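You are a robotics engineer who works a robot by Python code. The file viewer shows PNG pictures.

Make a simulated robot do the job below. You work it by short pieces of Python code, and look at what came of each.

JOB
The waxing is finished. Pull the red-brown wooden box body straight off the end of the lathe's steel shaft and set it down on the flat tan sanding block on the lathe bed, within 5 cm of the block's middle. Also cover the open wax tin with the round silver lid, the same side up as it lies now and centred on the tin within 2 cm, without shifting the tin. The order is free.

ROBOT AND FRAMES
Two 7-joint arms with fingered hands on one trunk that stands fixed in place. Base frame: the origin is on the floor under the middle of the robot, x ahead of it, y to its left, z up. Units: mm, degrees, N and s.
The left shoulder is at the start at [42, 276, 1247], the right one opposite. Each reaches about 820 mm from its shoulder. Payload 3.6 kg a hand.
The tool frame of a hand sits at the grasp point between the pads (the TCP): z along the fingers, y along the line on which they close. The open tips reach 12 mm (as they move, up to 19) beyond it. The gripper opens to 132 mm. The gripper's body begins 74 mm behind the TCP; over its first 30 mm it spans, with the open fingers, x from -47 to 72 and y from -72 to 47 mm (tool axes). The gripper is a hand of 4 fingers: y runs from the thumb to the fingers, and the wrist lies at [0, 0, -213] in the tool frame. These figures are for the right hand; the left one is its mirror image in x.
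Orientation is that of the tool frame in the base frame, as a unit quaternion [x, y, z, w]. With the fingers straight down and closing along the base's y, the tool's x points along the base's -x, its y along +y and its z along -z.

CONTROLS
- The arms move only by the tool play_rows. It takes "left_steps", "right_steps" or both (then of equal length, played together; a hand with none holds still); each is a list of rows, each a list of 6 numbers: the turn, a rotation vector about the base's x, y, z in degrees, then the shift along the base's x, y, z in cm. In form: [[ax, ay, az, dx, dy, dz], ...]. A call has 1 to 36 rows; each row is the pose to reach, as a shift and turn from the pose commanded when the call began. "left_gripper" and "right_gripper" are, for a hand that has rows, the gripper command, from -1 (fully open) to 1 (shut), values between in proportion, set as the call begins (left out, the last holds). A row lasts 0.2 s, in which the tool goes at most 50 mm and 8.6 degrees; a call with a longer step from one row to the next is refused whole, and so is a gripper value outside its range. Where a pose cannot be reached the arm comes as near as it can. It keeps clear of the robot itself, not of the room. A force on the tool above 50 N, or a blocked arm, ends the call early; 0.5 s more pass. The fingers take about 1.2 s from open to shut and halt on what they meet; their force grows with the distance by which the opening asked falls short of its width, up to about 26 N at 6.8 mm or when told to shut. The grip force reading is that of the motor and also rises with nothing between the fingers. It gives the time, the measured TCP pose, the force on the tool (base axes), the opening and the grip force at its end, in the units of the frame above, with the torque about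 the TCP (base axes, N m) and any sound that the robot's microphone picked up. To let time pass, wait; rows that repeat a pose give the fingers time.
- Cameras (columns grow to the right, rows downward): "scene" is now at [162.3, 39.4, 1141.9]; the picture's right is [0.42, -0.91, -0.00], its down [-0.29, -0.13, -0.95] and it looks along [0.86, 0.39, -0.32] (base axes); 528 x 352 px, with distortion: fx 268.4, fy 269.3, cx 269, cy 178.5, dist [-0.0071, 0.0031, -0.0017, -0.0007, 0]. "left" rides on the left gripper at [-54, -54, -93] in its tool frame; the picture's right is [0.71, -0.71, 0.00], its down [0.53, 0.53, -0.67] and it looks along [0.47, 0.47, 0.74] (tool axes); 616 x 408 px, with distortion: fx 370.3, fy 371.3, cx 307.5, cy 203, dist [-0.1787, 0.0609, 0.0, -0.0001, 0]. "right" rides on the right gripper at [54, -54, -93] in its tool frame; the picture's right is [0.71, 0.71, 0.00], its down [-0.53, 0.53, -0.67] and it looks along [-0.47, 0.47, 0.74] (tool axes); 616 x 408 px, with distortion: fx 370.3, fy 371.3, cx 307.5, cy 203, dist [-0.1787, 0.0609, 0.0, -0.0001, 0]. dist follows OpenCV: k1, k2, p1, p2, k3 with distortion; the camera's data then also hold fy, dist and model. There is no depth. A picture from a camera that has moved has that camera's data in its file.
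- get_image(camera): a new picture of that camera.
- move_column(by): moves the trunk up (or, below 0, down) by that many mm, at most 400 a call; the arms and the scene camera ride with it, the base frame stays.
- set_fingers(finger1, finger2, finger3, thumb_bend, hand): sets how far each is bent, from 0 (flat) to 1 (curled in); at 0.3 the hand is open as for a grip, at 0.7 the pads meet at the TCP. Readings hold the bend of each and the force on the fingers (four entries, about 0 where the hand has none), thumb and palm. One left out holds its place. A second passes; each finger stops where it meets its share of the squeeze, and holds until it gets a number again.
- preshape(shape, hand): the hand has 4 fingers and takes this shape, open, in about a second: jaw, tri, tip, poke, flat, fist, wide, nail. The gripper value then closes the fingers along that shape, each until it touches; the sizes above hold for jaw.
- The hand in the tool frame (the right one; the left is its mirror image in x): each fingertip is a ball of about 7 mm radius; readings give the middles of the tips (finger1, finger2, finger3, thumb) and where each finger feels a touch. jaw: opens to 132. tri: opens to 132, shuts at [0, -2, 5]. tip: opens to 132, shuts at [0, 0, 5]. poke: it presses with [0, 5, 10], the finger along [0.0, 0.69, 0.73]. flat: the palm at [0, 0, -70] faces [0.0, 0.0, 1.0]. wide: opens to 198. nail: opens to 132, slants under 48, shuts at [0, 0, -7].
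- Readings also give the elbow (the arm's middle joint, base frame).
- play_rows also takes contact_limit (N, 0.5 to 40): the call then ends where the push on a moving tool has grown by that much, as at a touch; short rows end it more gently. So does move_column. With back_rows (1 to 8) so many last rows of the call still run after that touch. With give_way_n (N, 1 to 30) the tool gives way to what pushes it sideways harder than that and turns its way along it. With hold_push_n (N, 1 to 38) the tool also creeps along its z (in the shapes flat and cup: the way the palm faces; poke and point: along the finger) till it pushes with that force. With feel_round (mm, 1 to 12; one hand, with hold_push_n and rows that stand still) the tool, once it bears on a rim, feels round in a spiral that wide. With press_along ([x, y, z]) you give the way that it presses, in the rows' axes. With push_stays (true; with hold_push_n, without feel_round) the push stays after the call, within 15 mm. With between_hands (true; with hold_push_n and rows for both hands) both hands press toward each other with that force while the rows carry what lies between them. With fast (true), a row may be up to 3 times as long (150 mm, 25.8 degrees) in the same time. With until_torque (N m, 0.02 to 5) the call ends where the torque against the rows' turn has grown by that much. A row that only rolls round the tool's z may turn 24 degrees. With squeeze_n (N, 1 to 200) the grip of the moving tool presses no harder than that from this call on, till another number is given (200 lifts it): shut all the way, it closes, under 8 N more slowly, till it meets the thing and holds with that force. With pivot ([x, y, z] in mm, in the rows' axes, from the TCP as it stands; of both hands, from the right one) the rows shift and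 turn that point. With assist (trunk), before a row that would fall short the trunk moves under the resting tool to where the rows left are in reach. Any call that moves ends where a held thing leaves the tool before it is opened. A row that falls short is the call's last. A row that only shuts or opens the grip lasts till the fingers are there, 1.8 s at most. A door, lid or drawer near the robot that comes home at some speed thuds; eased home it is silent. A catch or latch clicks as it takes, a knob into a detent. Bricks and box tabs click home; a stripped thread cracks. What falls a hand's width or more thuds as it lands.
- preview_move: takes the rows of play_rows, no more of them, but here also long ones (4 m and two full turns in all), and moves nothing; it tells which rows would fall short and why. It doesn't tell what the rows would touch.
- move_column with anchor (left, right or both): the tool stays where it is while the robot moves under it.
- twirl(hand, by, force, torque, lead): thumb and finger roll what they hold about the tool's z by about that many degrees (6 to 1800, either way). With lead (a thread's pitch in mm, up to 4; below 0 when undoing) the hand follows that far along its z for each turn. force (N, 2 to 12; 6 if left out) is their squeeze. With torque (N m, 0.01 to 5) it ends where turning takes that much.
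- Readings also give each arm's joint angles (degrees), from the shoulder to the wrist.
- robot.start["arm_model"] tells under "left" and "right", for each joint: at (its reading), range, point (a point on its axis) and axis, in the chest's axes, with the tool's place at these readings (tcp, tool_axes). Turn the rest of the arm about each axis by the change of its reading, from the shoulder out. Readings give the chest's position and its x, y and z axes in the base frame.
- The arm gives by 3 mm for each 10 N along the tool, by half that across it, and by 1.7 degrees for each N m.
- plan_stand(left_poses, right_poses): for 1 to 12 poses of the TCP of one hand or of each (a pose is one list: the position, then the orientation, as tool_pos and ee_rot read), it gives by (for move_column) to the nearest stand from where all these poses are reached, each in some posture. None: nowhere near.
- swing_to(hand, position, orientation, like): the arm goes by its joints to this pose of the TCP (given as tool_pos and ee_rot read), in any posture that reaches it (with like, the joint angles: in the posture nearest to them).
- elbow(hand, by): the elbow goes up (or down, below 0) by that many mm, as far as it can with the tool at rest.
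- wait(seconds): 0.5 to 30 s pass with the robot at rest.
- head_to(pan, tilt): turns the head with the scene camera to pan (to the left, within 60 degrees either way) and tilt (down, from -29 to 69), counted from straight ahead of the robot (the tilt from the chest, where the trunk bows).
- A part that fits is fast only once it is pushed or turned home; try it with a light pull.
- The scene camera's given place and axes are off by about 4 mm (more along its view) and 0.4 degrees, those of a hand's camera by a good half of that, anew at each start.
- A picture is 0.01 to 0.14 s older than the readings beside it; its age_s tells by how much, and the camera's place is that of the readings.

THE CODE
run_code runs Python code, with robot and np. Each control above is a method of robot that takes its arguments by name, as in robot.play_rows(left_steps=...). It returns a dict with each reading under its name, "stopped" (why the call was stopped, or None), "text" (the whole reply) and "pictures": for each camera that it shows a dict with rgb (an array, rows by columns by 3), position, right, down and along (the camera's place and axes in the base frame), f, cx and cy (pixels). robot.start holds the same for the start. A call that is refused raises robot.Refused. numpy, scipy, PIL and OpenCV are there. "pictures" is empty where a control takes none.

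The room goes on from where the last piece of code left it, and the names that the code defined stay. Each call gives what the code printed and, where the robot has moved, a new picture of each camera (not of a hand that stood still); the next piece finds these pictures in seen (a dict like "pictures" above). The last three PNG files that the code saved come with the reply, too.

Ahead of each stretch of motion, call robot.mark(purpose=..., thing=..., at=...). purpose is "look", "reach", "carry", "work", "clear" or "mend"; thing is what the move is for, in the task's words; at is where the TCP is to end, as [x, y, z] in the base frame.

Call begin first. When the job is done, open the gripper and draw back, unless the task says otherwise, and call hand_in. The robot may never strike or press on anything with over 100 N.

Request:
begin()

```text
The code runs in /workdir/runs/start0.
t: 0.0
left_tool_pos: [333.8, 253.3, 1272.8]
left_ee_rot: [0.0, 1.0, 0.001, 0.0]
left_contact_force: [-0.5, -0.4, -0.1]
left_wrist_torque: [0.02, 0.02, -0.01]
left_finger_gap: 131.9
left_grasp_force: 0.1
left_shape: jaw
left_bend: [0.3, 0.3, 0.3, 0.3]
left_finger forces: [0.0, 0.0, 0.0, 0.1, 0.1, 0.1]
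left_fingertips: [[-73.7, -0.3, 5.1], [0.8, 72.8, 5.4], [72.6, -0.1, 5.7], [0.3, -72.5, 5.0]]
left_joint angles: [100.2, 73.5, -52.7, 113.6, -55.7, 111.4, -17.7]
left_elbow: [231.6, 497.7, 1365.1]
right_tool_pos: [419.1, -11.7, 1202.7]
right_ee_rot: [-0.001, 1.0, 0.0, 0.0]
right_contact_force: [-0.1, 0.5, -0.4]
right_wrist_torque: [0.01, -0.06, -0.04]
right_finger_gap: 131.8
right_grasp_force: 0.1
right_shape: jaw
right_bend: [0.3, 0.3, 0.3, 0.3]
right_finger forces: [0.0, 0.0, 0.1, 0.1, 0.0, 0.0]
right_fingertips: [[71.6, 0.5, 4.8], [-0.5, 72.0, 5.4], [-71.7, -0.2, 4.7], [-0.2, -72.9, 5.3]]
right_joint angles: [101.1, 26.2, -57.2, 82.7, 101.0, -108.1, -9.2]
right_elbow: [345.4, -277.6, 1323.4]
trunk travel left (down, up): [-500.0, 176.0]
chest position: [2.9, -0.7, 1223.1]
chest axes: [[0.9999, 0.0003, -0.011], [-0.0003, 1.0, 0.0], [0.011, 0.0, 0.9999]]
head pan, tilt: [24.6, 18.4]
at 0 s; pictures: scene, right, left
```

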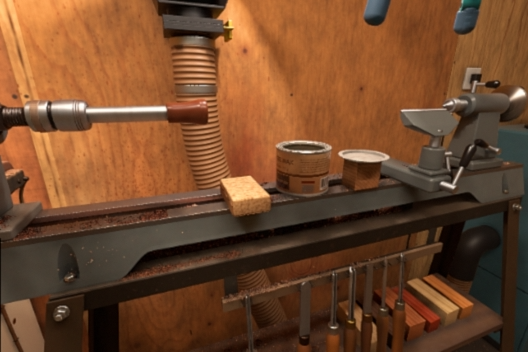

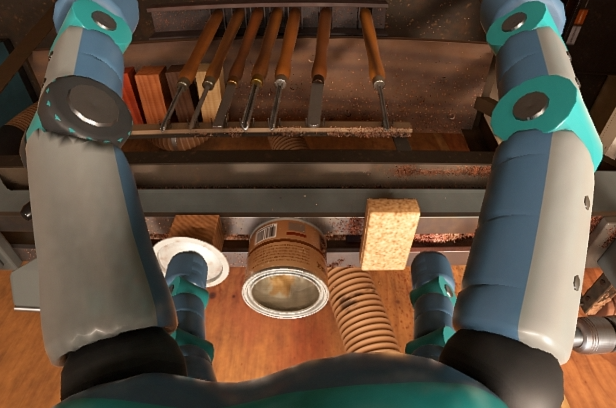

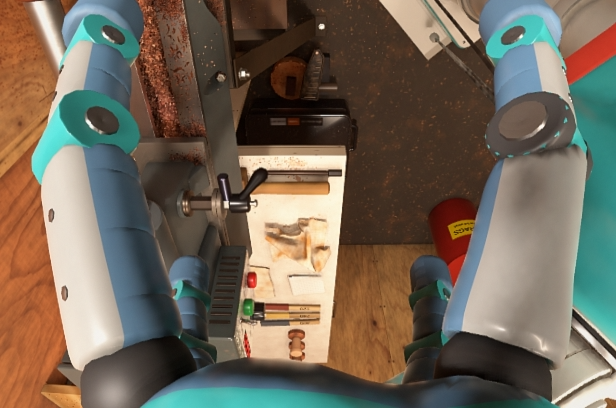

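```python
import numpy as np, cv2
from PIL import Image
S=robot.start
print(S.keys())
for k,p in S['pictures'].items():
    print(k,{a:b for a,b in p.items() if a!='rgb'})
print(S['arm_model'])
def save(p,name,sc=3,box=None):
    im=Image.fromarray(np.asarray(p['rgb']).astype(np.uint8))
    if box: im=im.crop(box)
    im=im.resize((im.width*sc,im.height*sc),Image.BICUBIC); im.save(name)
P0=S['pictures']
save(P0['scene'],'a.png',3);save(P0['right'],'b.png',3)
```

```text
dict_keys(['stopped', 'text', 't', 'left_tool_pos', 'left_ee_rot', 'left_contact_force', 'left_wrist_torque', 'left_finger_gap', 'left_grasp_force', 'left_shape', 'left_bend', 'left_finger forces', 'left_fingertips', 'left_joint angles', 'left_elbow', 'right_tool_pos', 'right_ee_rot', 'right_contact_force', 'right_wrist_torque', 'right_finger_gap', 'right_grasp_force', 'right_shape', 'right_bend', 'right_finger forces', 'right_fingertips', 'right_joint angles', 'right_elbow', 'trunk travel left (down, up)', 'chest position', 'chest axes', 'head pan, tilt', 'pictures', 'arm_model'])
scene {'position': array([ 162.3,   39.4, 1141.9]), 'right': array([ 4.159e-01, -9.094e-01, -3.000e-04]), 'down': array([-0.2878, -0.1313, -0.9486]), 'along': array([ 0.8627,  0.3946, -0.3163]), 'f': 268.4, 'cx': 269.0, 'cy': 178.5, 'fy': 269.3, 'dist': array([-0.0071,  0.0031, -0.0017, -0.0007,  0.    ]), 'model': 'radial', 'age_s': 0.016}
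right {'position': array([ 365.1,  -66.5, 1296.5]), 'right': array([-0.7083,  0.7059,  0.0019]), 'down': array([0.5267, 0.5266, 0.6674]), 'along': array([ 0.4701,  0.4737, -0.7448]), 'f': 370.3, 'cx': 307.5, 'cy': 203.0, 'fy': 371.3, 'dist': array([-1.787e-01,  6.090e-02,  0.000e+00, -1.000e-04,  0.000e+00]), 'model': 'radial', 'age_s': 0.016}
left {'position': array([ 386.3,  200.5, 1366.1]), 'right': array([-0.7061, -0.7081,  0.0019]), 'down': array([-0.5264,  0.5268,  0.6674]), 'along': array([-0.4736,  0.4703, -0.7447]), 'f': 370.3, 'cx': 307.5, 'cy': 203.0, 'fy': 371.3, 'dist': array([-1.787e-01,  6.090e-02,  0.000e+00, -1.000e-04,  0.000e+00]), 'model': 'radial', 'age_s': 0.029}
{'left': {'at': [100.24, 73.46, -52.74, 113.57, -55.67, 111.44, -17.67], 'range': [[-66.0, 170.0], [-23.0, 147.0], [-147.0, 147.0], [2.0, 144.0], [-164.0, 164.0], [-115.0, 115.0], [-172.0, 172.0]], 'point': [[18.9, 214.5, 1.5], [38.7, 275.6, 24.1], [89.8, 347.2, 56.0], [224.9, 495.9, 146.5], [271.6, 427.3, 196.1], [326.4, 253.7, 268.4], [327.0, 253.7, 213.4]], 'axis': [[0.0003, -0.9553, -0.2956], [-0.1786, -0.2908, 0.9399], [-0.5461, -0.7653, -0.3406], [0.6377, -0.1162, -0.7615], [-0.2796, 0.8863, -0.3693], [0.9524, 0.3048, 0.0104], [-0.0112, 0.0008, 0.9999]], 'slides': [False, False, False, False, False, False, False], 'tcp': [328.7, 253.6, 55.5], 'tool_axes': [[-0.9999, -0.0012, -0.0112], [-0.0012, 1.0, -0.0008], [0.0112, -0.0008, -0.9999]]}, 'right': {'at': [101.07, 26.25, -57.25, 82.74, 100.96, -108.12, -9.22], 'range': [[-66.0, 170.0], [-23.0, 147.0], [-147.0, 147.0], [2.0, 144.0], [-164.0, 164.0], [-115.0, 115.0], [-172.0, 172.0]], 'point': [[18.9, -214.6, 1.5], [38.6, -275.6, 24.4], [129.3, -284.4, 45.8], [341.7, -277.1, 104.1], [383.3, -196.9, 138.4], [412.2, -13.2, 199.7], [412.8,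 -13.1, 144.7]], 'axis': [[-0.0003, -0.9554, 0.2955], [0.1929, -0.29, -0.9374], [0.9689, -0.0944, 0.2286], [-0.2459, -0.2714, 0.9305], [0.148, 0.9382, 0.3127], [0.9872, -0.1592, 0.0102], [0.0103, 0.0002, -1.0]], 'slides': [False, False, False, False, False, False, False], 'tcp': [414.4, -13.1, -13.2], 'tool_axes': [[-0.9999, -0.0012, -0.0103], [-0.0012, 1.0, 0.0002], [0.0103, 0.0002, -1.0]]}}
at 0 s; pictures: a.png, b.png
```

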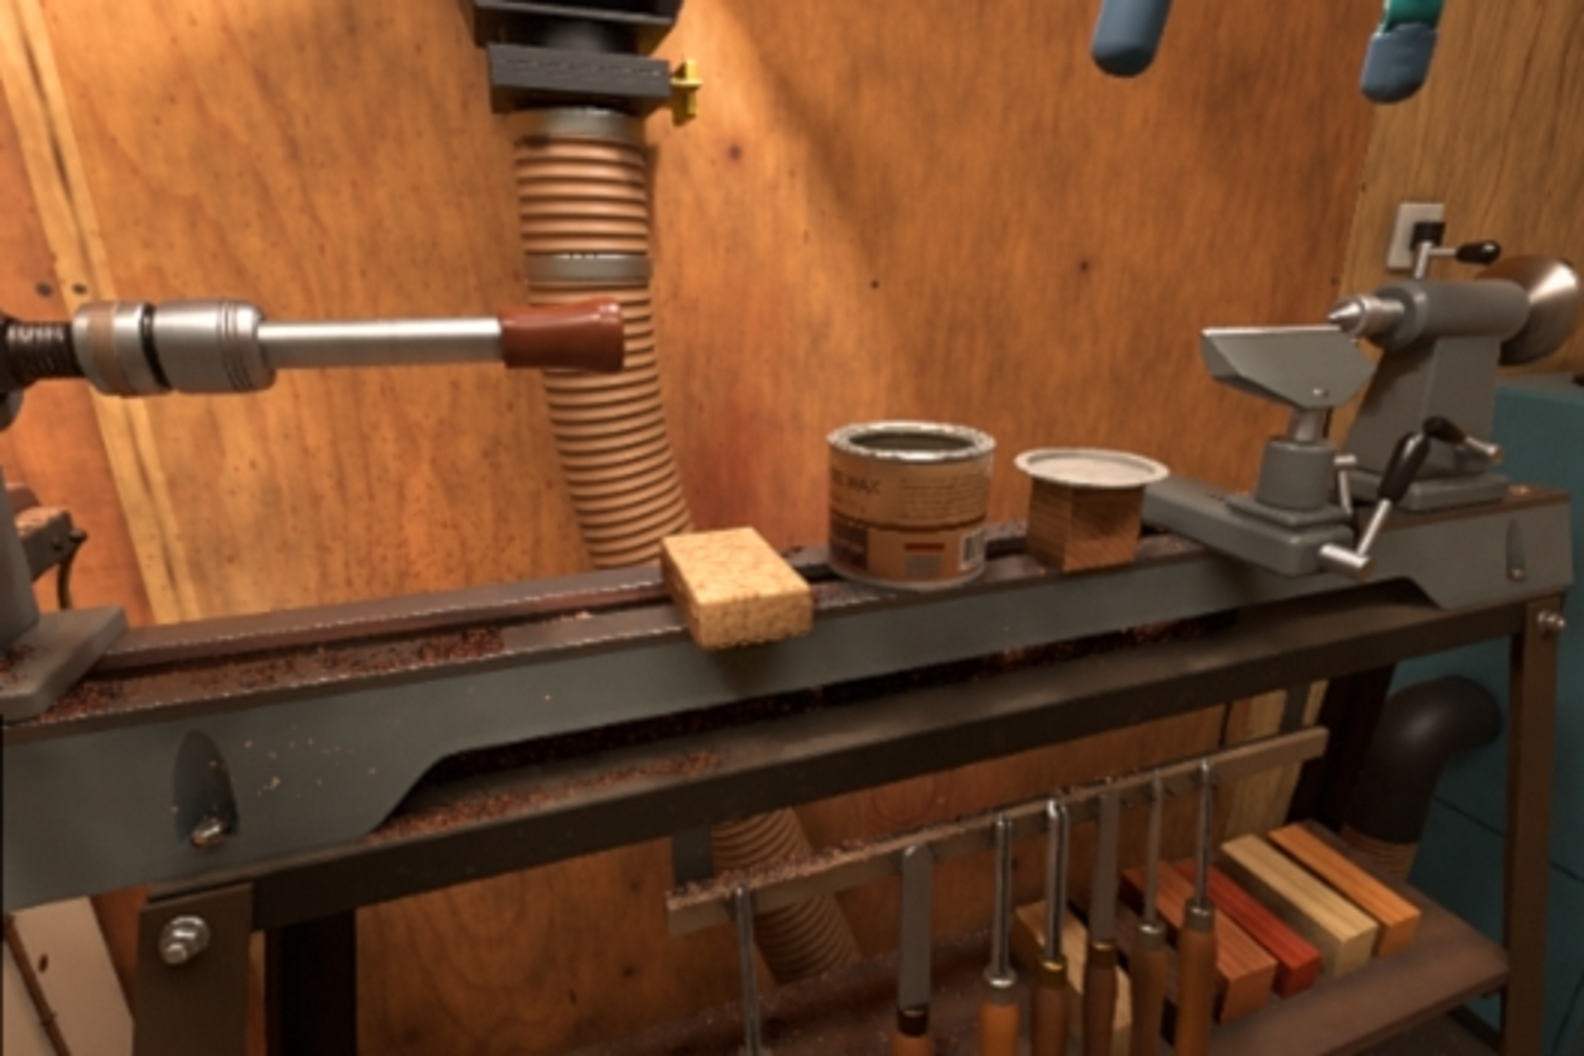

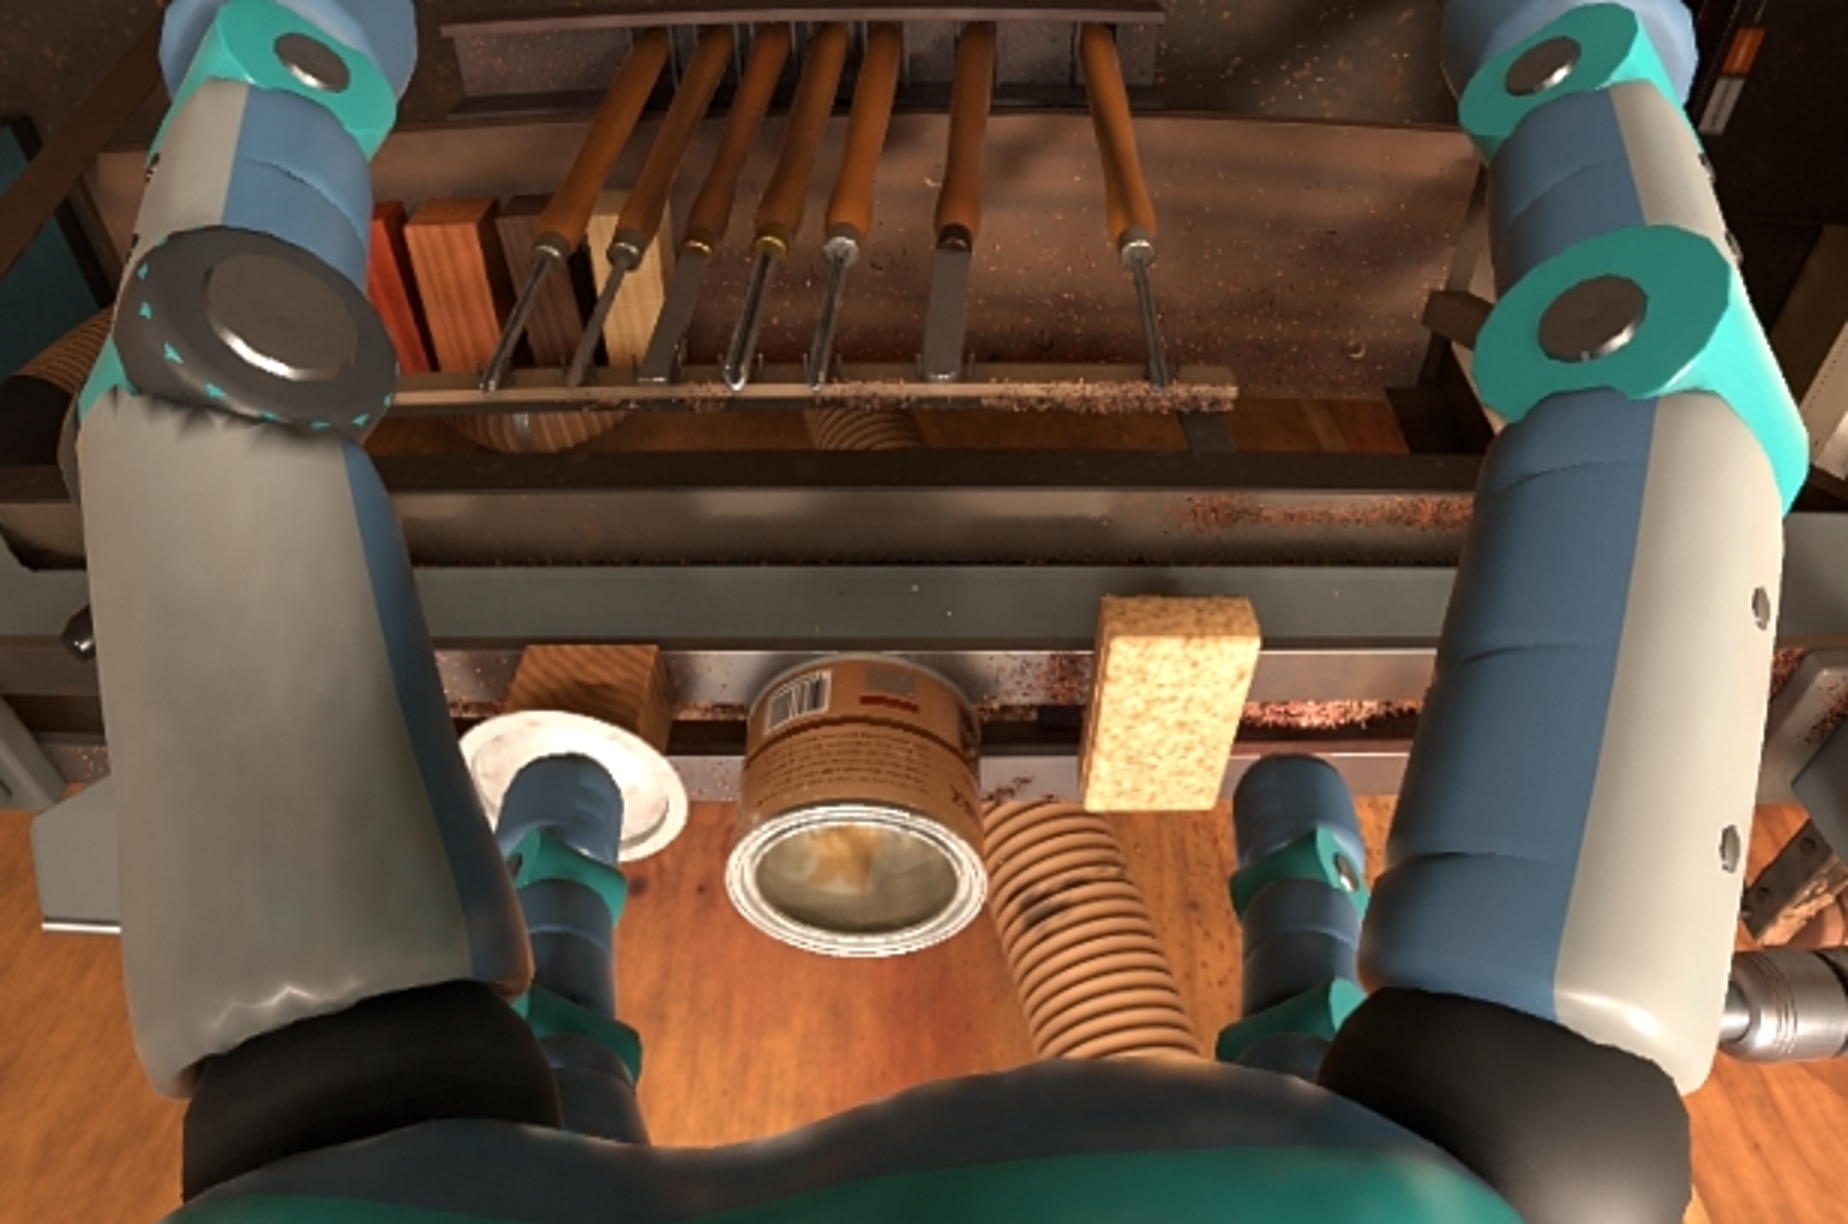

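```python
def ray(p,u,v):
    K=np.array([[p['f'],0,p['cx']],[0,p.get('fy',p['f']),p['cy']],[0,0,1]])
    x=cv2.undistortPointsIter(np.array([[[u,v]]],float),K,np.array(p['dist']),None,None,(3,100,1e-9))[0,0]
    d=x[0]*p['right']+x[1]*p['down']+p['along']
    return np.array(p['position'],float),d/np.linalg.norm(d)
def proj(p,X):
    X=np.atleast_2d(np.asarray(X,float))-p['position']
    c=np.stack([X@p['right'],X@p['down'],X@p['along']],1)
    K=np.array([[p['f'],0,p['cx']],[0,p.get('fy',p['f']),p['cy']],[0,0,1]])
    return cv2.projectPoints(c,np.zeros(3),np.zeros(3),K,np.array(p['dist']))[0][:,0]
def tri(*obs):
    A=np.zeros((3,3));b=np.zeros(3);R=[]
    for p,u,v in obs:
        o,d=ray(p,u,v);M=np.eye(3)-np.outer(d,d);A+=M;b+=M@o;R.append((o,M))
    X=np.linalg.solve(A,b)
    return X,[round(float(np.linalg.norm(M@(X-o))),1) for o,M in R]
def onz(p,u,v,z):
    o,d=ray(p,u,v);return o+d*(z-o[2])/d[2]
def f3(u,v,sc=3,o=(0,0)): return (o[0]+(u+.5)/sc-.5,o[1]+(v+.5)/sc-.5)
np.set_printoptions(precision=1,suppress=True)
sc,rt,lf=P0['scene'],P0['right'],P0['left']
for n,a,b in [('blk fl',(662,540),(1213,809)),('blk fr',(752,527),(1085,808)),('blk nr',(811,587),(1108,636)),('blk nl',(697,603),(1260,638)),('tin',(912,441),(857,879)),('lid',(1092,466),(572,785)),('blk nr low',(811,632),(1103,597)),('cube nl low',(1066,571),(657,645)),('cube nr low',(1134,562),(527,645))]:
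    print(n,*tri((sc,*f3(*a)),(rt,*f3(*b))))
save(sc,'a.png',8,(60,80,230,150));save(sc,'b.png',8,(210,125,400,225));save(lf,'c.png',3)
```

```text
blk fl [557.2 319.4 980.3] [1.1, 1.1]
blk fr [598.5 276.5 981.2] [2.8, 2.8]
blk nr [524.3 200.5 979.3] [3.3, 3.3]
blk nl [481.1 244.7 979.4] [2.8, 2.8]
tin [ 655.7  189.2 1034.3] [2.6, 2.6]
lid [ 711.3   81.8 1016.3] [3.1, 3.1]
blk nr low [524.6 201.5 953.7] [2.2, 2.2]
cube nl low [678.9  88.  953. ] [2.8, 2.8]
cube nr low [723.8  48.3 950. ] [3.2, 3.2]
at 0 s; pictures: a.png, b.png, c.png
```

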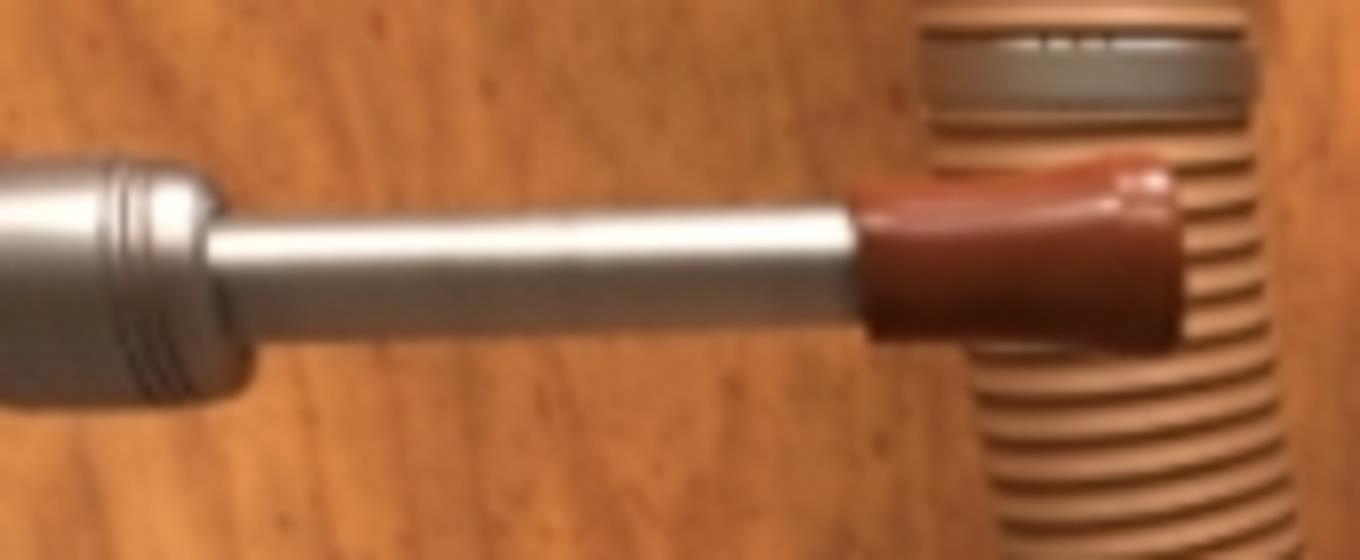

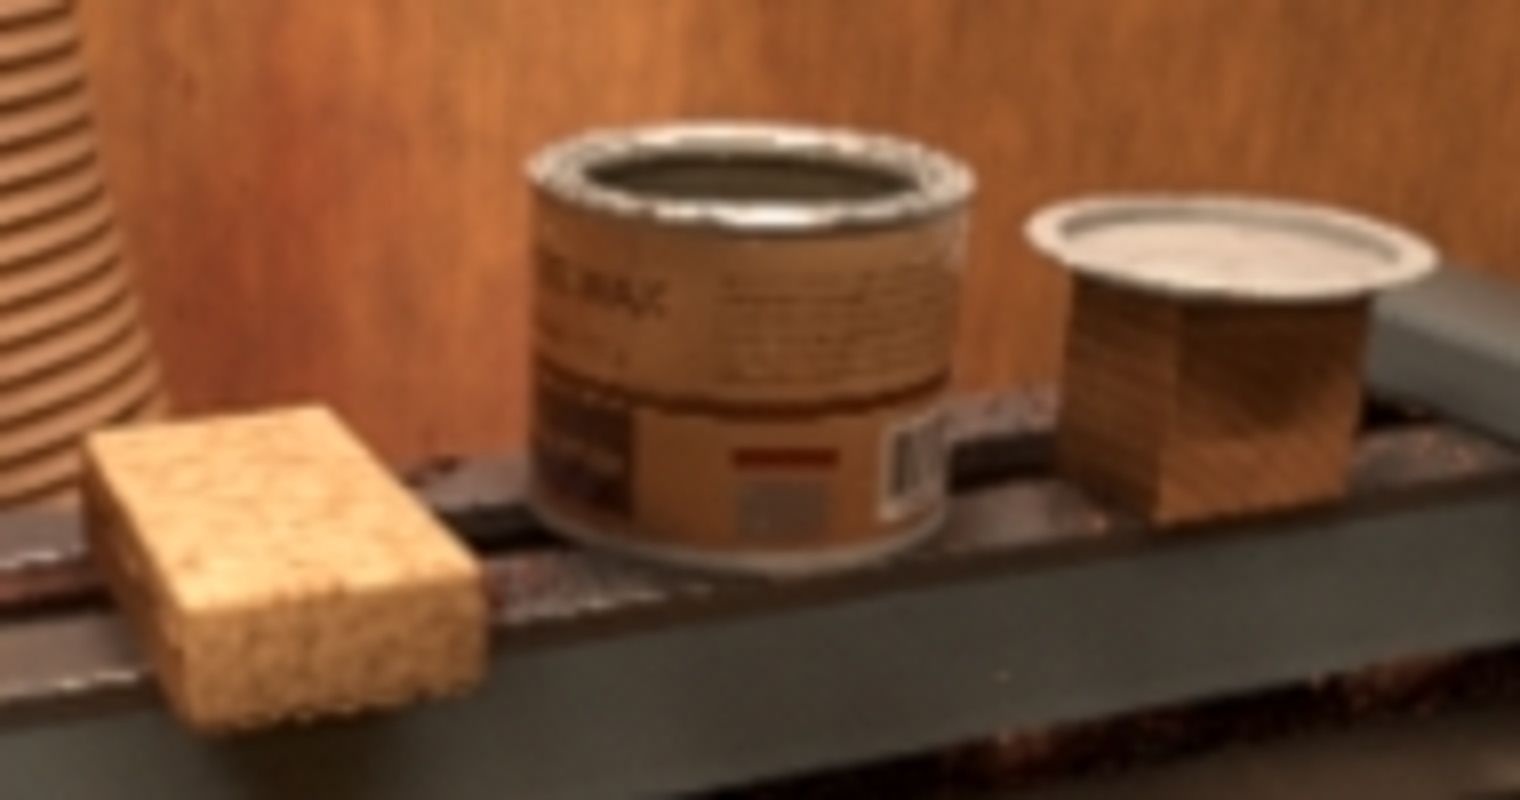

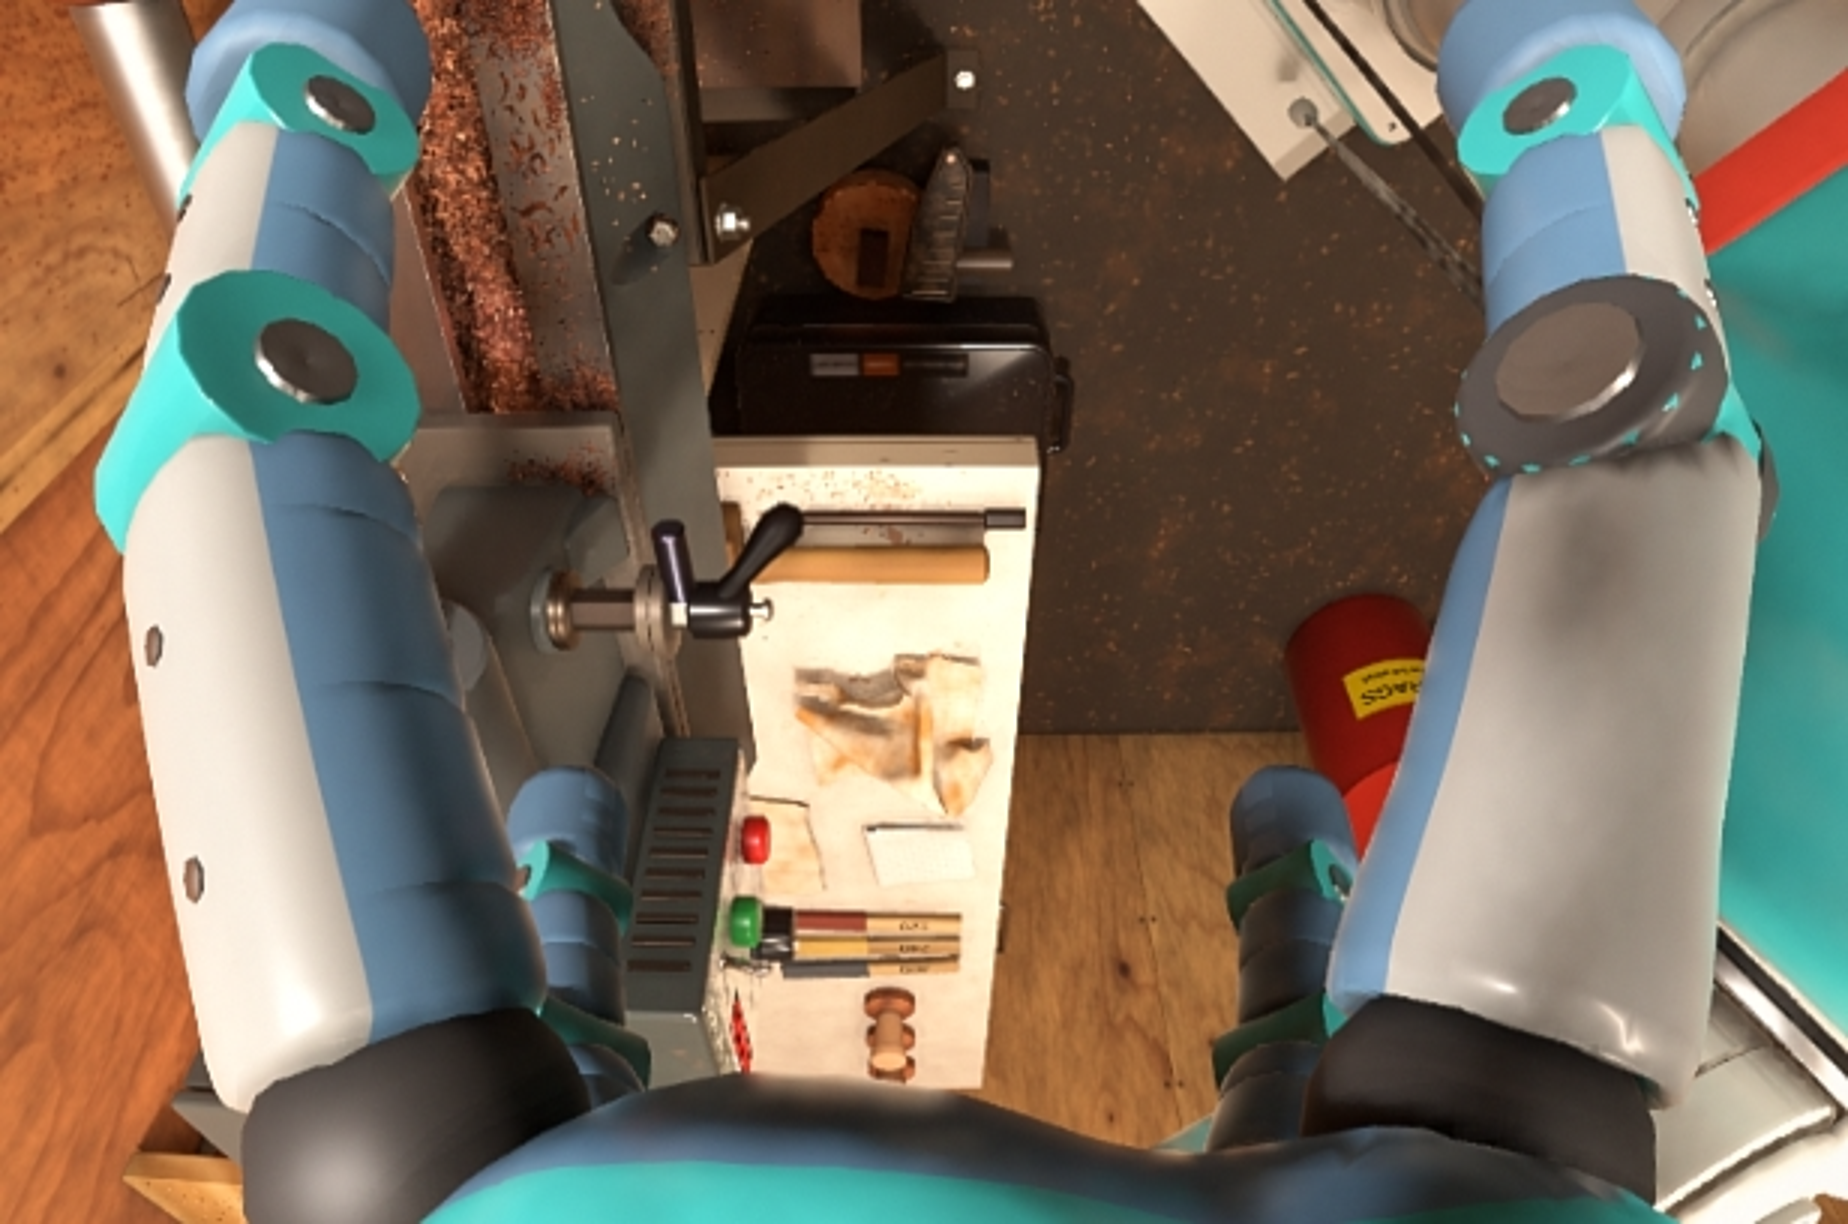

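```python
print('junction',*tri((sc,*f3(856,265,8,(60,80))),(lf,*f3(132,3))))
print('chuck',*tri((sc,*f3(225,280,8,(60,80))),(rt,*f3(1735,1006))))
# bed edges
for n,uv in [('front',[(450,650),(700,651),(1000,652),(1400,652)]),('back',[(700,798),(1060,803),(1400,800)])]:
    pts=np.array([onz(rt,*f3(*q),952) for q in uv]);print(n,pts,pts[:,:2]@[.7071,.7071]); d=pts[-1]-pts[0];print(np.degrees(np.arctan2(d[1],d[0])))
for n,uv in [('front',[(20,728),(400,668),(650,628),(900,592),(1150,557)]),('back',[(130,630),(400,592),(650,566)])]:
    pts=np.array([onz(sc,*f3(*q),952) for q in uv]);print(n,pts,pts[:,:2]@[.7071,.7071]); d=pts[-1]-pts[0];print(np.degrees(np.arctan2(d[1],d[0])))
save(lf,'a.png',8,(0,0,120,100));save(rt,'b.png',8,(520,290,616,380));save(rt,'c.png',6,(140,190,430,330))
```

```text
junction [ 481.6  359.9 1107.1] [1.0, 1.0]
chuck [ 404.9  428.5 1108.2] [0.6, 0.6]
front [[748.2  20.6 952. ]
 [667.9 100.9 952. ]
 [576.3 193.1 952. ]
 [449.7 320.9 952. ]] [543.6 543.6 544.1 545. ]
134.82250102091032
back [[749.6 162.7 952. ]
 [625.3 291.8 952. ]
 [501.5 419.1 952. ]] [645.1 648.5 650.9]
134.0576868850285
front [[297.1 478.3 952. ]
 [405.9 375.7 952. ]
 [497.7 289.5 952. ]
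 [605.5 179.5 952. ]
 [737.5  41.7 952. ]] [548.3 552.7 556.6 555.1 550.9]
-44.75064180453848
back [[374.7 549.  952. ]
 [476.6 460.5 952. ]
 [579.3 346.9 952. ]] [653.1 662.6 654.9]
-44.65435053667948
at 0 s; pictures: a.png, b.png, c.png
```

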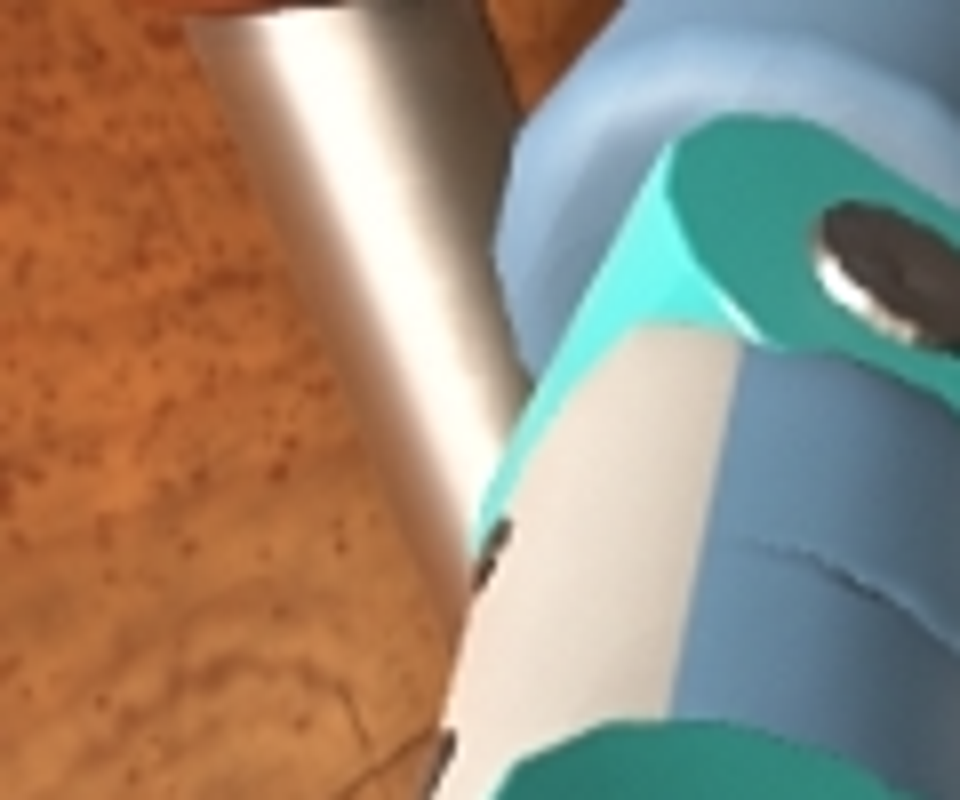

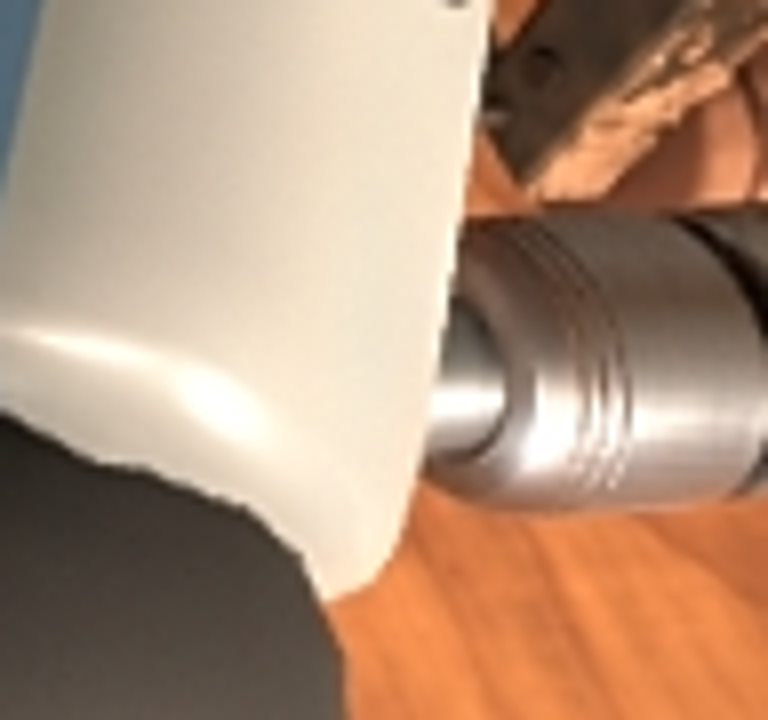

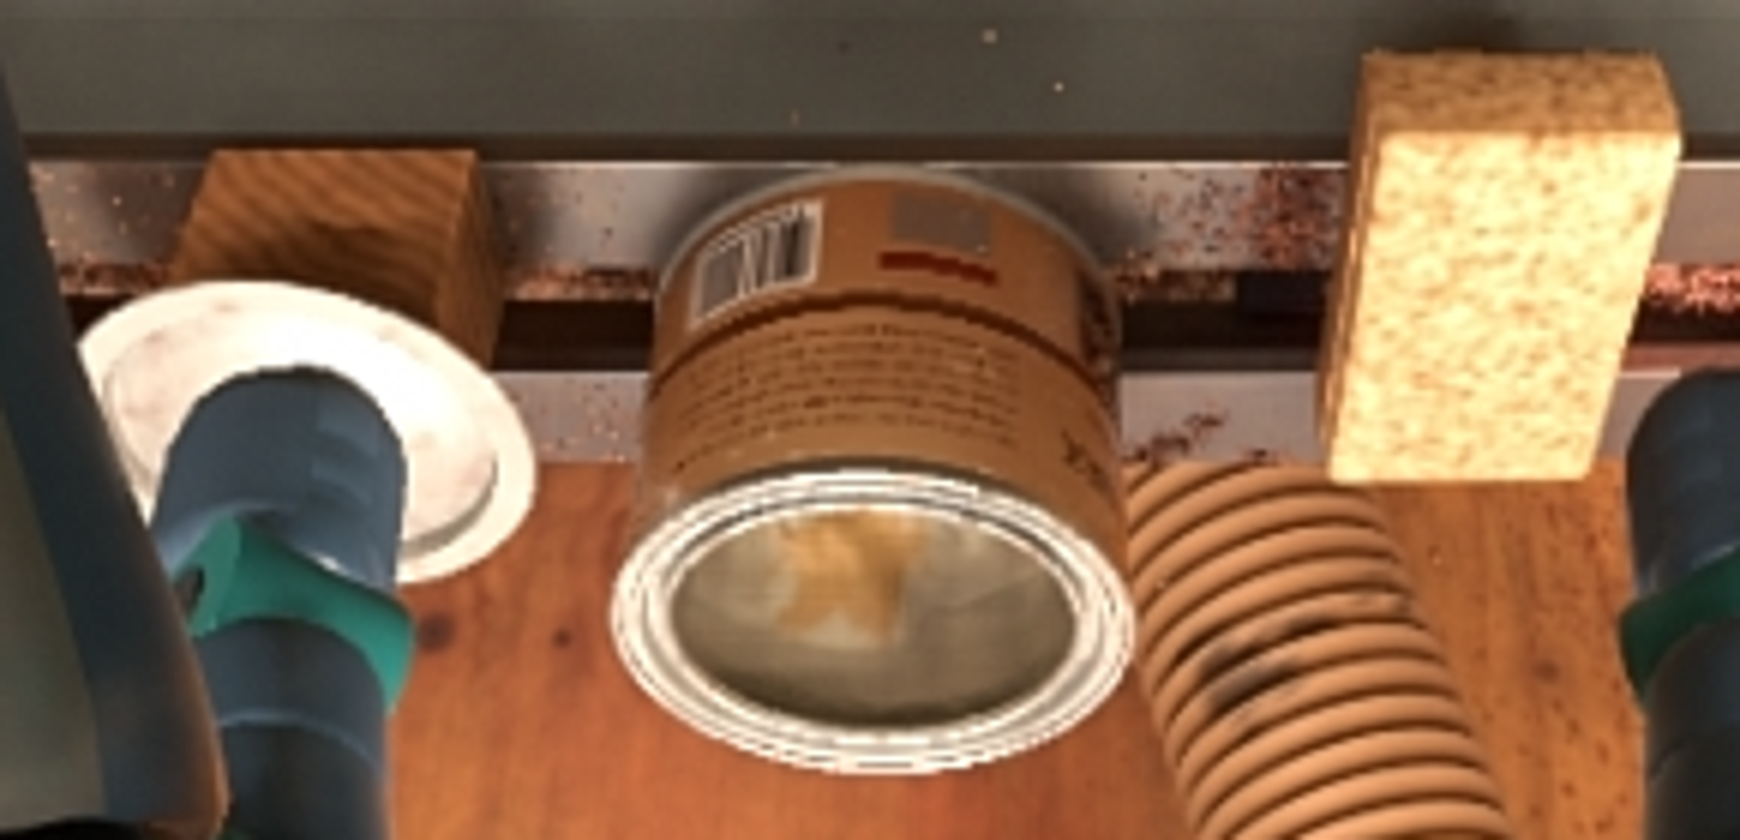

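```python
from scipy.optimize import least_squares
from scipy.spatial.transform import Rotation as Rot
A=np.array([.70711,-.70711,0]);N=np.array([.70711,.70711,0]);Z=np.array([0,0,1.])
def L(X): X=np.asarray(X);return np.stack([X@A,X@N,X@Z],-1)
def B(a,n,z): return a*A+n*N+z*Z
def onn(p,u,v,n):
    o,d=ray(p,u,v);return o+d*(n-o@N)/(d@N)
for q in [(856,186),(868,340),(1000,175),(1000,343),(1140,150),(1150,352),(1182,250),(220,222),(240,342),(850,207),(860,325)]:
    print(q,L(onn(sc,*f3(*q,8,(60,80)),595)))
def fitc(obs,x0,fixz=None):
    th=np.linspace(0,2*np.pi,1440)
    def res(x):
        z=x[2] if fixz is None else fixz
        C=np.stack([x[0]+x[3]*np.cos(th),x[1]+x[3]*np.sin(th),z+0*th],1);r=[]
        for p,pts in obs:
            uv=proj(p,C)
            for q in pts:
                d=np.linalg.norm(uv[:-1]-q,axis=1);i=d.argmin();t=uv[i+1]-uv[i];t/=np.linalg.norm(t)
                e=q-uv[i];r.append(t[0]*e[1]-t[1]*e[0])
        return np.array(r)
    s=least_squares(res,x0,diff_step=1e-4);return s.x,np.sqrt(np.mean(s.fun**2))
tin_s=[f3(*q,8,(210,125)) for q in [(526,172),(600,135),(750,121),(900,141),(976,183),(900,215),(760,224),(620,209)]]
tin_r=[f3(*q,6,(140,190)) for q in [(611,610),(680,512),(870,467),(1060,520),(1137,630),(1060,738),(880,775),(700,728)]]
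lid_s=[f3(*q,8,(210,125)) for q in [(1025,230),(1090,203),(1200,196),(1350,215),(1440,260),(1380,290),(1270,300),(1120,280)]]
lid_r=[f3(*q,6,(140,190)) for q in [(80,345),(150,293),(250,281),(400,322),(500,400),(537,480),(490,558),(410,583),(110,455)]]
x,e=fitc([(sc,tin_s),(rt,tin_r)],[655,189,1034,54]);print('tin',x,e,L(x[:3]))
x,e=fitc([(sc,lid_s),(rt,lid_r)],[711,82,1016,50]);print('lid',x,e,L(x[:3]))
for n,X in [('blk',[[557.2,319.4,980.3],[598.5,276.5,981.2],[524.3,200.5,979.3],[481.1,244.7,979.4]])]: print(L(X),L(X).mean(0))
print('wall', [L(tri((sc,*f3(*a)),(rt,*f3(*b)))[0]) for a,b in [((715,435),(715,885)),((875,285),(700,887))]])
```

```text
(856, 186) [  88.8  595.  1121.5]
(868, 340) [  87.7  595.  1092.7]
(1000, 175) [ 115.3  595.  1123.1]
(1000, 343) [ 112.2  595.  1091.1]
(1140, 150) [ 142.3  595.  1127.4]
(1150, 352) [ 141.3  595.  1088.2]
(1182, 250) [ 149.1  595.  1108.1]
(220, 222) [ -16.6  595.  1117.1]
(240, 342) [ -17.3  595.  1096.5]
(850, 207) [  87.3  595.  1117.6]
(860, 325) [  86.5  595.  1095.6]
tin [ 656.4  188.6 1036.5   54.7] 0.9000105190892428 [ 330.8  597.5 1036.5]
lid [ 713.5   81.5 1016.3   48.3] 1.3582833799477403 [ 446.9  562.2 1016.3]
[[168.2 619.9 980.3]
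 [227.7 618.7 981.2]
 [229.  512.5 979.3]
 [167.2 513.2 979.4]] [198.  566.1 980.1]
wall [array([ 302.5,  631.4, 1032.8]), array([ 326.1,  528.6, 1115.6])]
at 0 s; pictures: none, as the robot has not moved
```

```python
def Q(z,y):
    z=np.array(z,float);z/=np.linalg.norm(z);y=np.array(y,float);y-=z*(y@z);y/=np.linalg.norm(y)
    return Rot.from_matrix(np.stack([np.cross(y,z),y,z],1))
def pose(p,R): return list(map(float,p))+list(map(float,R.as_quat()))
def ps(h,poses):
    try:
        r=robot.plan_stand(**{h+'_poses':poses}); return r['text'] if isinstance(r,dict) else r
    except robot.Refused as e: return 'REF '+str(e)
lid=np.array([713.5,81.5,1016]);tin=np.array([656.4,188.6,1040])
box=B(115,595,1107)
for h in ['left','right']:
    print(h,'lid down',ps(h,[pose(lid,Q(-Z,[0,1,0]))]))
    print(h,'tin down',ps(h,[pose(tin,Q(-Z,[0,1,0]))]))
    print(h,'box down',ps(h,[pose(box,Q(-Z,[0,1,0]))]))
    print(h,'box front',ps(h,[pose(box,Q(N,Z))]))
    print(h,'box axial',ps(h,[pose(box,Q(-A,Z))]))
```

```text
left lid down by: None
left tin down by: None
left box down by: 0.0
left box front by: 0.0
left box axial by: None
right lid down by: None
right tin down by: None
right box down by: None
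right box front by: None
right box axial by: None
at 0 s; pictures: scene
```

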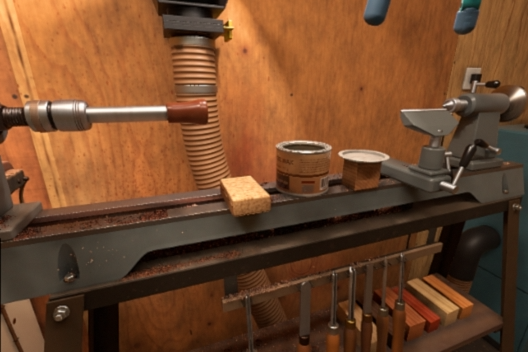

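```python
import time
sh={'left':np.array([42,276,1247.]),'right':np.array([42,-276,1247.])}
for h in ['left','right']:
  for nm,X in [('lid',lid),('tin',tin)]:
    d=X-sh[h];d[2]=0;d/=np.linalg.norm(d)
    out=[]
    for t in [5,10,15,20,25,30,40,50,60,75]:
        z=-Z*np.cos(np.radians(t))+d*np.sin(np.radians(t))
        out.append((t,ps(h,[pose(X,Q(z,np.cross(Z,d)))])))
    print(h,nm,np.degrees(np.arctan2(d[1],d[0])),out)
```

```text
left lid -16.15366139903616 [(5, 'by: None'), (10, 'by: None'), (15, 'by: None'), (20, 'by: None'), (25, 'by: None'), (30, 'by: None'), (40, 'by: -100.0'), (50, 'by: -100.0'), (60, 'by: -200.0'), (75, 'by: -200.0')]
left tin -8.096154719749626 [(5, 'by: None'), (10, 'by: None'), (15, 'by: 0.0'), (20, 'by: 0.0'), (25, 'by: 0.0'), (30, 'by: 0.0'), (40, 'by: 0.0'), (50, 'by: 0.0'), (60, 'by: 0.0'), (75, 'by: 0.0')]
right lid 28.030398414107832 [(5, 'by: None'), (10, 'by: None'), (15, 'by: None'), (20, 'by: None'), (25, 'by: None'), (30, 'by: None'), (40, 'by: None'), (50, 'by: None'), (60, 'by: -200.0'), (75, 'by: -200.0')]
right tin 37.096020958668575 [(5, 'by: None'), (10, 'by: None'), (15, 'by: None'), (20, 'by: None'), (25, 'by: None'), (30, 'by: None'), (40, 'by: None'), (50, 'by: None'), (60, 'by: None'), (75, 'by: -200.0')]
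at 0 s; pictures: scene
```

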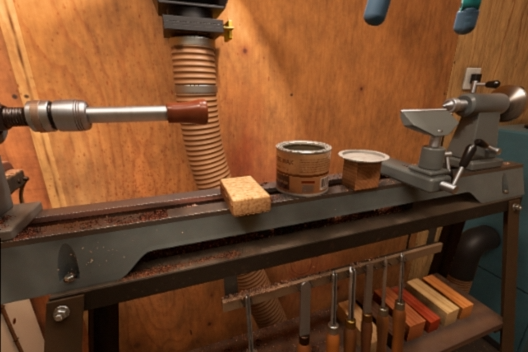

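```python
AM=S['arm_model']['left']
def fk(q,chest_p=S['chest position'],chest_ax=S['chest axes'],am=AM):
    R=np.eye(3);t=np.zeros(3);pts=[]
    for i in range(7):
        p=np.array(am['point'][i]);ax=np.array(am['axis'][i]);ax=ax/np.linalg.norm(ax)
        pts.append(R@p+t)
        Ri=Rot.from_rotvec(ax*np.radians(q[i]-am['at'][i])).as_matrix()
        t=R@(p-Ri@p)+t;R=R@Ri
    C=np.array(chest_ax).T;c=np.array(chest_p)
    return C@(R@np.array(am['tcp'])+t)+c, C@R@np.array(am['tool_axes']).T, np.array(pts)@C.T+c
print(fk(AM['at']))
for e in [2,10,20,30,40]:
    q=list(AM['at']);q[3]=e;pts=fk(q)[2];print(e,np.linalg.norm(pts[5]-pts[1]))
# hose
cs=[(585,150),(588,230),(590,300),(603,400),(622,480),(640,550)]
for b in [(1040,830),(1075,930),(1115,1040)]:
    best=None
    for i in range(len(cs)-1):
        for s in np.linspace(0,1,30):
            a=np.array(cs[i])*(1-s)+np.array(cs[i+1])*s
            X,e=tri((sc,*f3(*a)),(rt,*f3(*b)))
            if best is None or e[0]<best[0]:best=(e[0],a,L(X))
    print(best)
for q in [(520,160),(648,160),(492,45),(668,60),(478,5),(680,5)]:print(q,L(onn(sc,*f3(*q),760)))
print('bolt',L(tri((sc,*f3(207,830)),(lf,*f3(663,230)))[0]),'bolt2',L(tri((sc,*f3(180,940)),(lf,*f3(730,222)))[0]))
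print('head base corner',L(tri((sc,*f3(30,695)),(lf,*f3(612,425)))[0]))
for q in [(790,520),(760,608),(670,530),(555,610)]:print('lever',q,L(onz(lf,*f3(*q),1010)))
for q in [(700,745),(755,840),(745,920),(680,1010)]:print('ctl',q,L(onz(lf,*f3(*q),1150)))
```

```text
(array([ 332.1,  253. , 1275. ]), array([[-1., -0.,  0.],
       [-0.,  1., -0.],
       [-0., -0., -1.]]), array([[  21.8,  213.8, 1224.4],
       [  41.8,  274.9, 1246.8],
       [  93.2,  346.5, 1278.1],
       [ 229.2,  495.3, 1367.1],
       [ 276.5,  426.7, 1416.2],
       [ 332.1,  253.1, 1487.9],
       [ 332.1,  253.1, 1432.9]]))
2 600.9434523580876
10 602.8234253120781
20 601.0501403933324
30 594.7098361277677
40 583.8510805373053
(34.8, array([640., 550.]), array([204.2, 774.7, 900.3]))
(4.3, array([640., 550.]), array([194.2, 890.1, 879. ]))
(0.5, array([620.7, 474.5]), array([178.2, 890.8, 958.8]))
(520, 160) [ 112.4  760.  1209.1]
(648, 160) [ 197.6  760.  1212.5]
(492, 45) [ 102.6  760.  1275.1]
(668, 60) [ 215.1  760.  1275.1]
(478, 5) [  96.9  760.  1296.5]
(680, 5) [ 225.1  760.  1308.4]
bolt [-64.8 529.9 895.1] bolt2 [-76.9 506.2 857. ]
head base corner [-120.2  546.6  967.5]
lever (790, 520) [-139.2  467.6 1010. ]
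lever (760, 608) [-186.6  484.3 1010. ]
lever (670, 530) [-144.   517.3 1010. ]
lever (555, 610) [-187.7  575.5 1010. ]
ctl (700, 745) [-115.8  480.4 1150. ]
ctl (755, 840) [-162.4  468.9 1150. ]
ctl (745, 920) [-210.3  477.7 1150. ]
ctl (680, 1010) [-278.5  512.2 1150. ]
at 0 s; pictures: none, as the robot has not moved
```

```python
cmd={'p':np.array(S['left_tool_pos'],float),'R':Rot.from_quat(S['left_ee_rot'])}
last=S
def show(r):
    print('stopped',r['stopped'],'t',r['t'])
    for k in ['tool_pos','ee_rot','contact_force','wrist_torque','finger_gap','grasp_force','fingertips','finger forces','joint angles','elbow']:
        print(' ',k,r.get('left_'+k))
    p=np.array(r['left_tool_pos']);print('  lathe',L(p),'err',p-cmd['p'],'F lathe',L(np.array(r['left_contact_force'])))
def rows_of(poses):
    return [list(map(float,np.r_[(R*cmd['R'].inv()).as_rotvec(degrees=True),(p-cmd['p'])/10])) for p,R in poses]
def ease(n):
    s=np.arange(1,n+1)/n;return 0.5-0.5*np.cos(np.pi*s)
def slerp(R0,R1,s): return Rot.from_rotvec((R1*R0.inv()).as_rotvec()*s)*R0
def bez(ctrl,s):
    c=[np.array(x,float) for x in ctrl]
    while len(c)>1:c=[(1-s)*a+s*b for a,b in zip(c[:-1],c[1:])]
    return c[0]
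def path(ctrl,R1,n,p0=None,R0=None,rs=(0,1)):
    p0=cmd['p'] if p0 is None else p0;R0=cmd['R'] if R0 is None else R0
    return [(bez([p0]+list(ctrl),s),slerp(R0,R1,np.clip((s-rs[0])/(rs[1]-rs[0]),0,1))) for s in ease(n)]
def play(poses,grip=None,**kw):
    global last
    if grip is not None:kw['left_gripper']=float(grip)
    r=robot.play_rows(left_steps=rows_of(poses),**kw);last=r
    if r['stopped']: cmd['p']=np.array(r['left_tool_pos'],float);cmd['R']=Rot.from_quat(r['left_ee_rot'])
    else: cmd['p'],cmd['R']=poses[-1]
    show(r);return r
def gv(gap): return 1-2*gap/132
th=np.radians(8)
Rb=Q(-Z*np.cos(th)-A*np.sin(th),N)
boxc=B(116,595,1107)
hov=boxc-Rb.as_matrix()[:,2]*55
pp=path([hov+np.array([-20,-10,60]),hov],Rb,11)
print(robot.preview_move(left_steps=rows_of(pp))['text'])
robot.mark(purpose='reach',thing='red-brown wooden box body',at=list(map(float,boxc)))
r=robot.preshape(shape='tip',hand='left');show(r)
r=play(pp,grip=gv(76))
P1=r['pictures'];save(P1['left'],'a.png',3);save(P1['scene'],'b.png',3)
```

```text
every row is in reach
left fingertips at the last pose, as now bent (base frame): [[558.0, 283.0, 1148.0], [558.0, 386.0, 1158.0], [455.0, 385.0, 1168.0], [455.0, 282.0, 1158.0]]
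stopped None t 0.9
  tool_pos [334.2, 254.9, 1272.6]
  ee_rot [0.0, 1.0, 0.0, -0.001]
  contact_force [-0.8, 1.0, -0.4]
  wrist_torque [0.03, -0.01, 0.01]
  finger_gap 131.9
  grasp_force 0.1
  fingertips [[-94.5, -0.6, -7.8], [0.8, 72.8, 5.4], [94.4, 0.2, -7.9], [0.3, -72.5, 5.0]]
  finger forces [0.0, 0.0, 0.0, 0.0, 0.0, 0.1]
  joint angles [100.1, 73.5, -52.7, 113.6, -55.7, 111.4, -17.7]
  elbow [228.7, 496.4, 1365.3]
  lathe [  56.1  416.6 1272.6] err [ 0.4  1.6 -0.2] F lathe [-1.3  0.1 -0.4]
stopped None t 4.2
  tool_pos [508.1, 333.4, 1163.4]
  ee_rot [0.381, 0.922, 0.025, -0.064]
  contact_force [0.3, 1.1, -0.8]
  wrist_torque [-0.01, 0.02, 0.02]
  finger_gap 76.2
  grasp_force 0.1
  fingertips [[-92.9, 0.5, -5.8], [-0.3, 43.0, 5.6], [96.1, 0.0, -9.3], [0.0, -45.3, 5.5]]
  finger forces [0.0, 0.0, 0.0, 0.0, 0.1, 0.0]
  joint angles [97.1, 62.5, -78.9, 77.8, -75.5, 104.5, -99.0]
  elbow [278.5, 456.1, 1331.8]
  lathe [ 123.5  595.  1163.4] err [-0.1  0.1  1.9] F lathe [-0.6  1.  -0.8]
Traceback (most recent call last):
  File "code8", line 37, in <module>
    P1=r['pictures'];save(P1['left'],'a.png',3);save(P1['scene'],'b.png',3)
                          ~~^^^^^^^^
KeyError: 'left'
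at 4 s; pictures: scene, left
```

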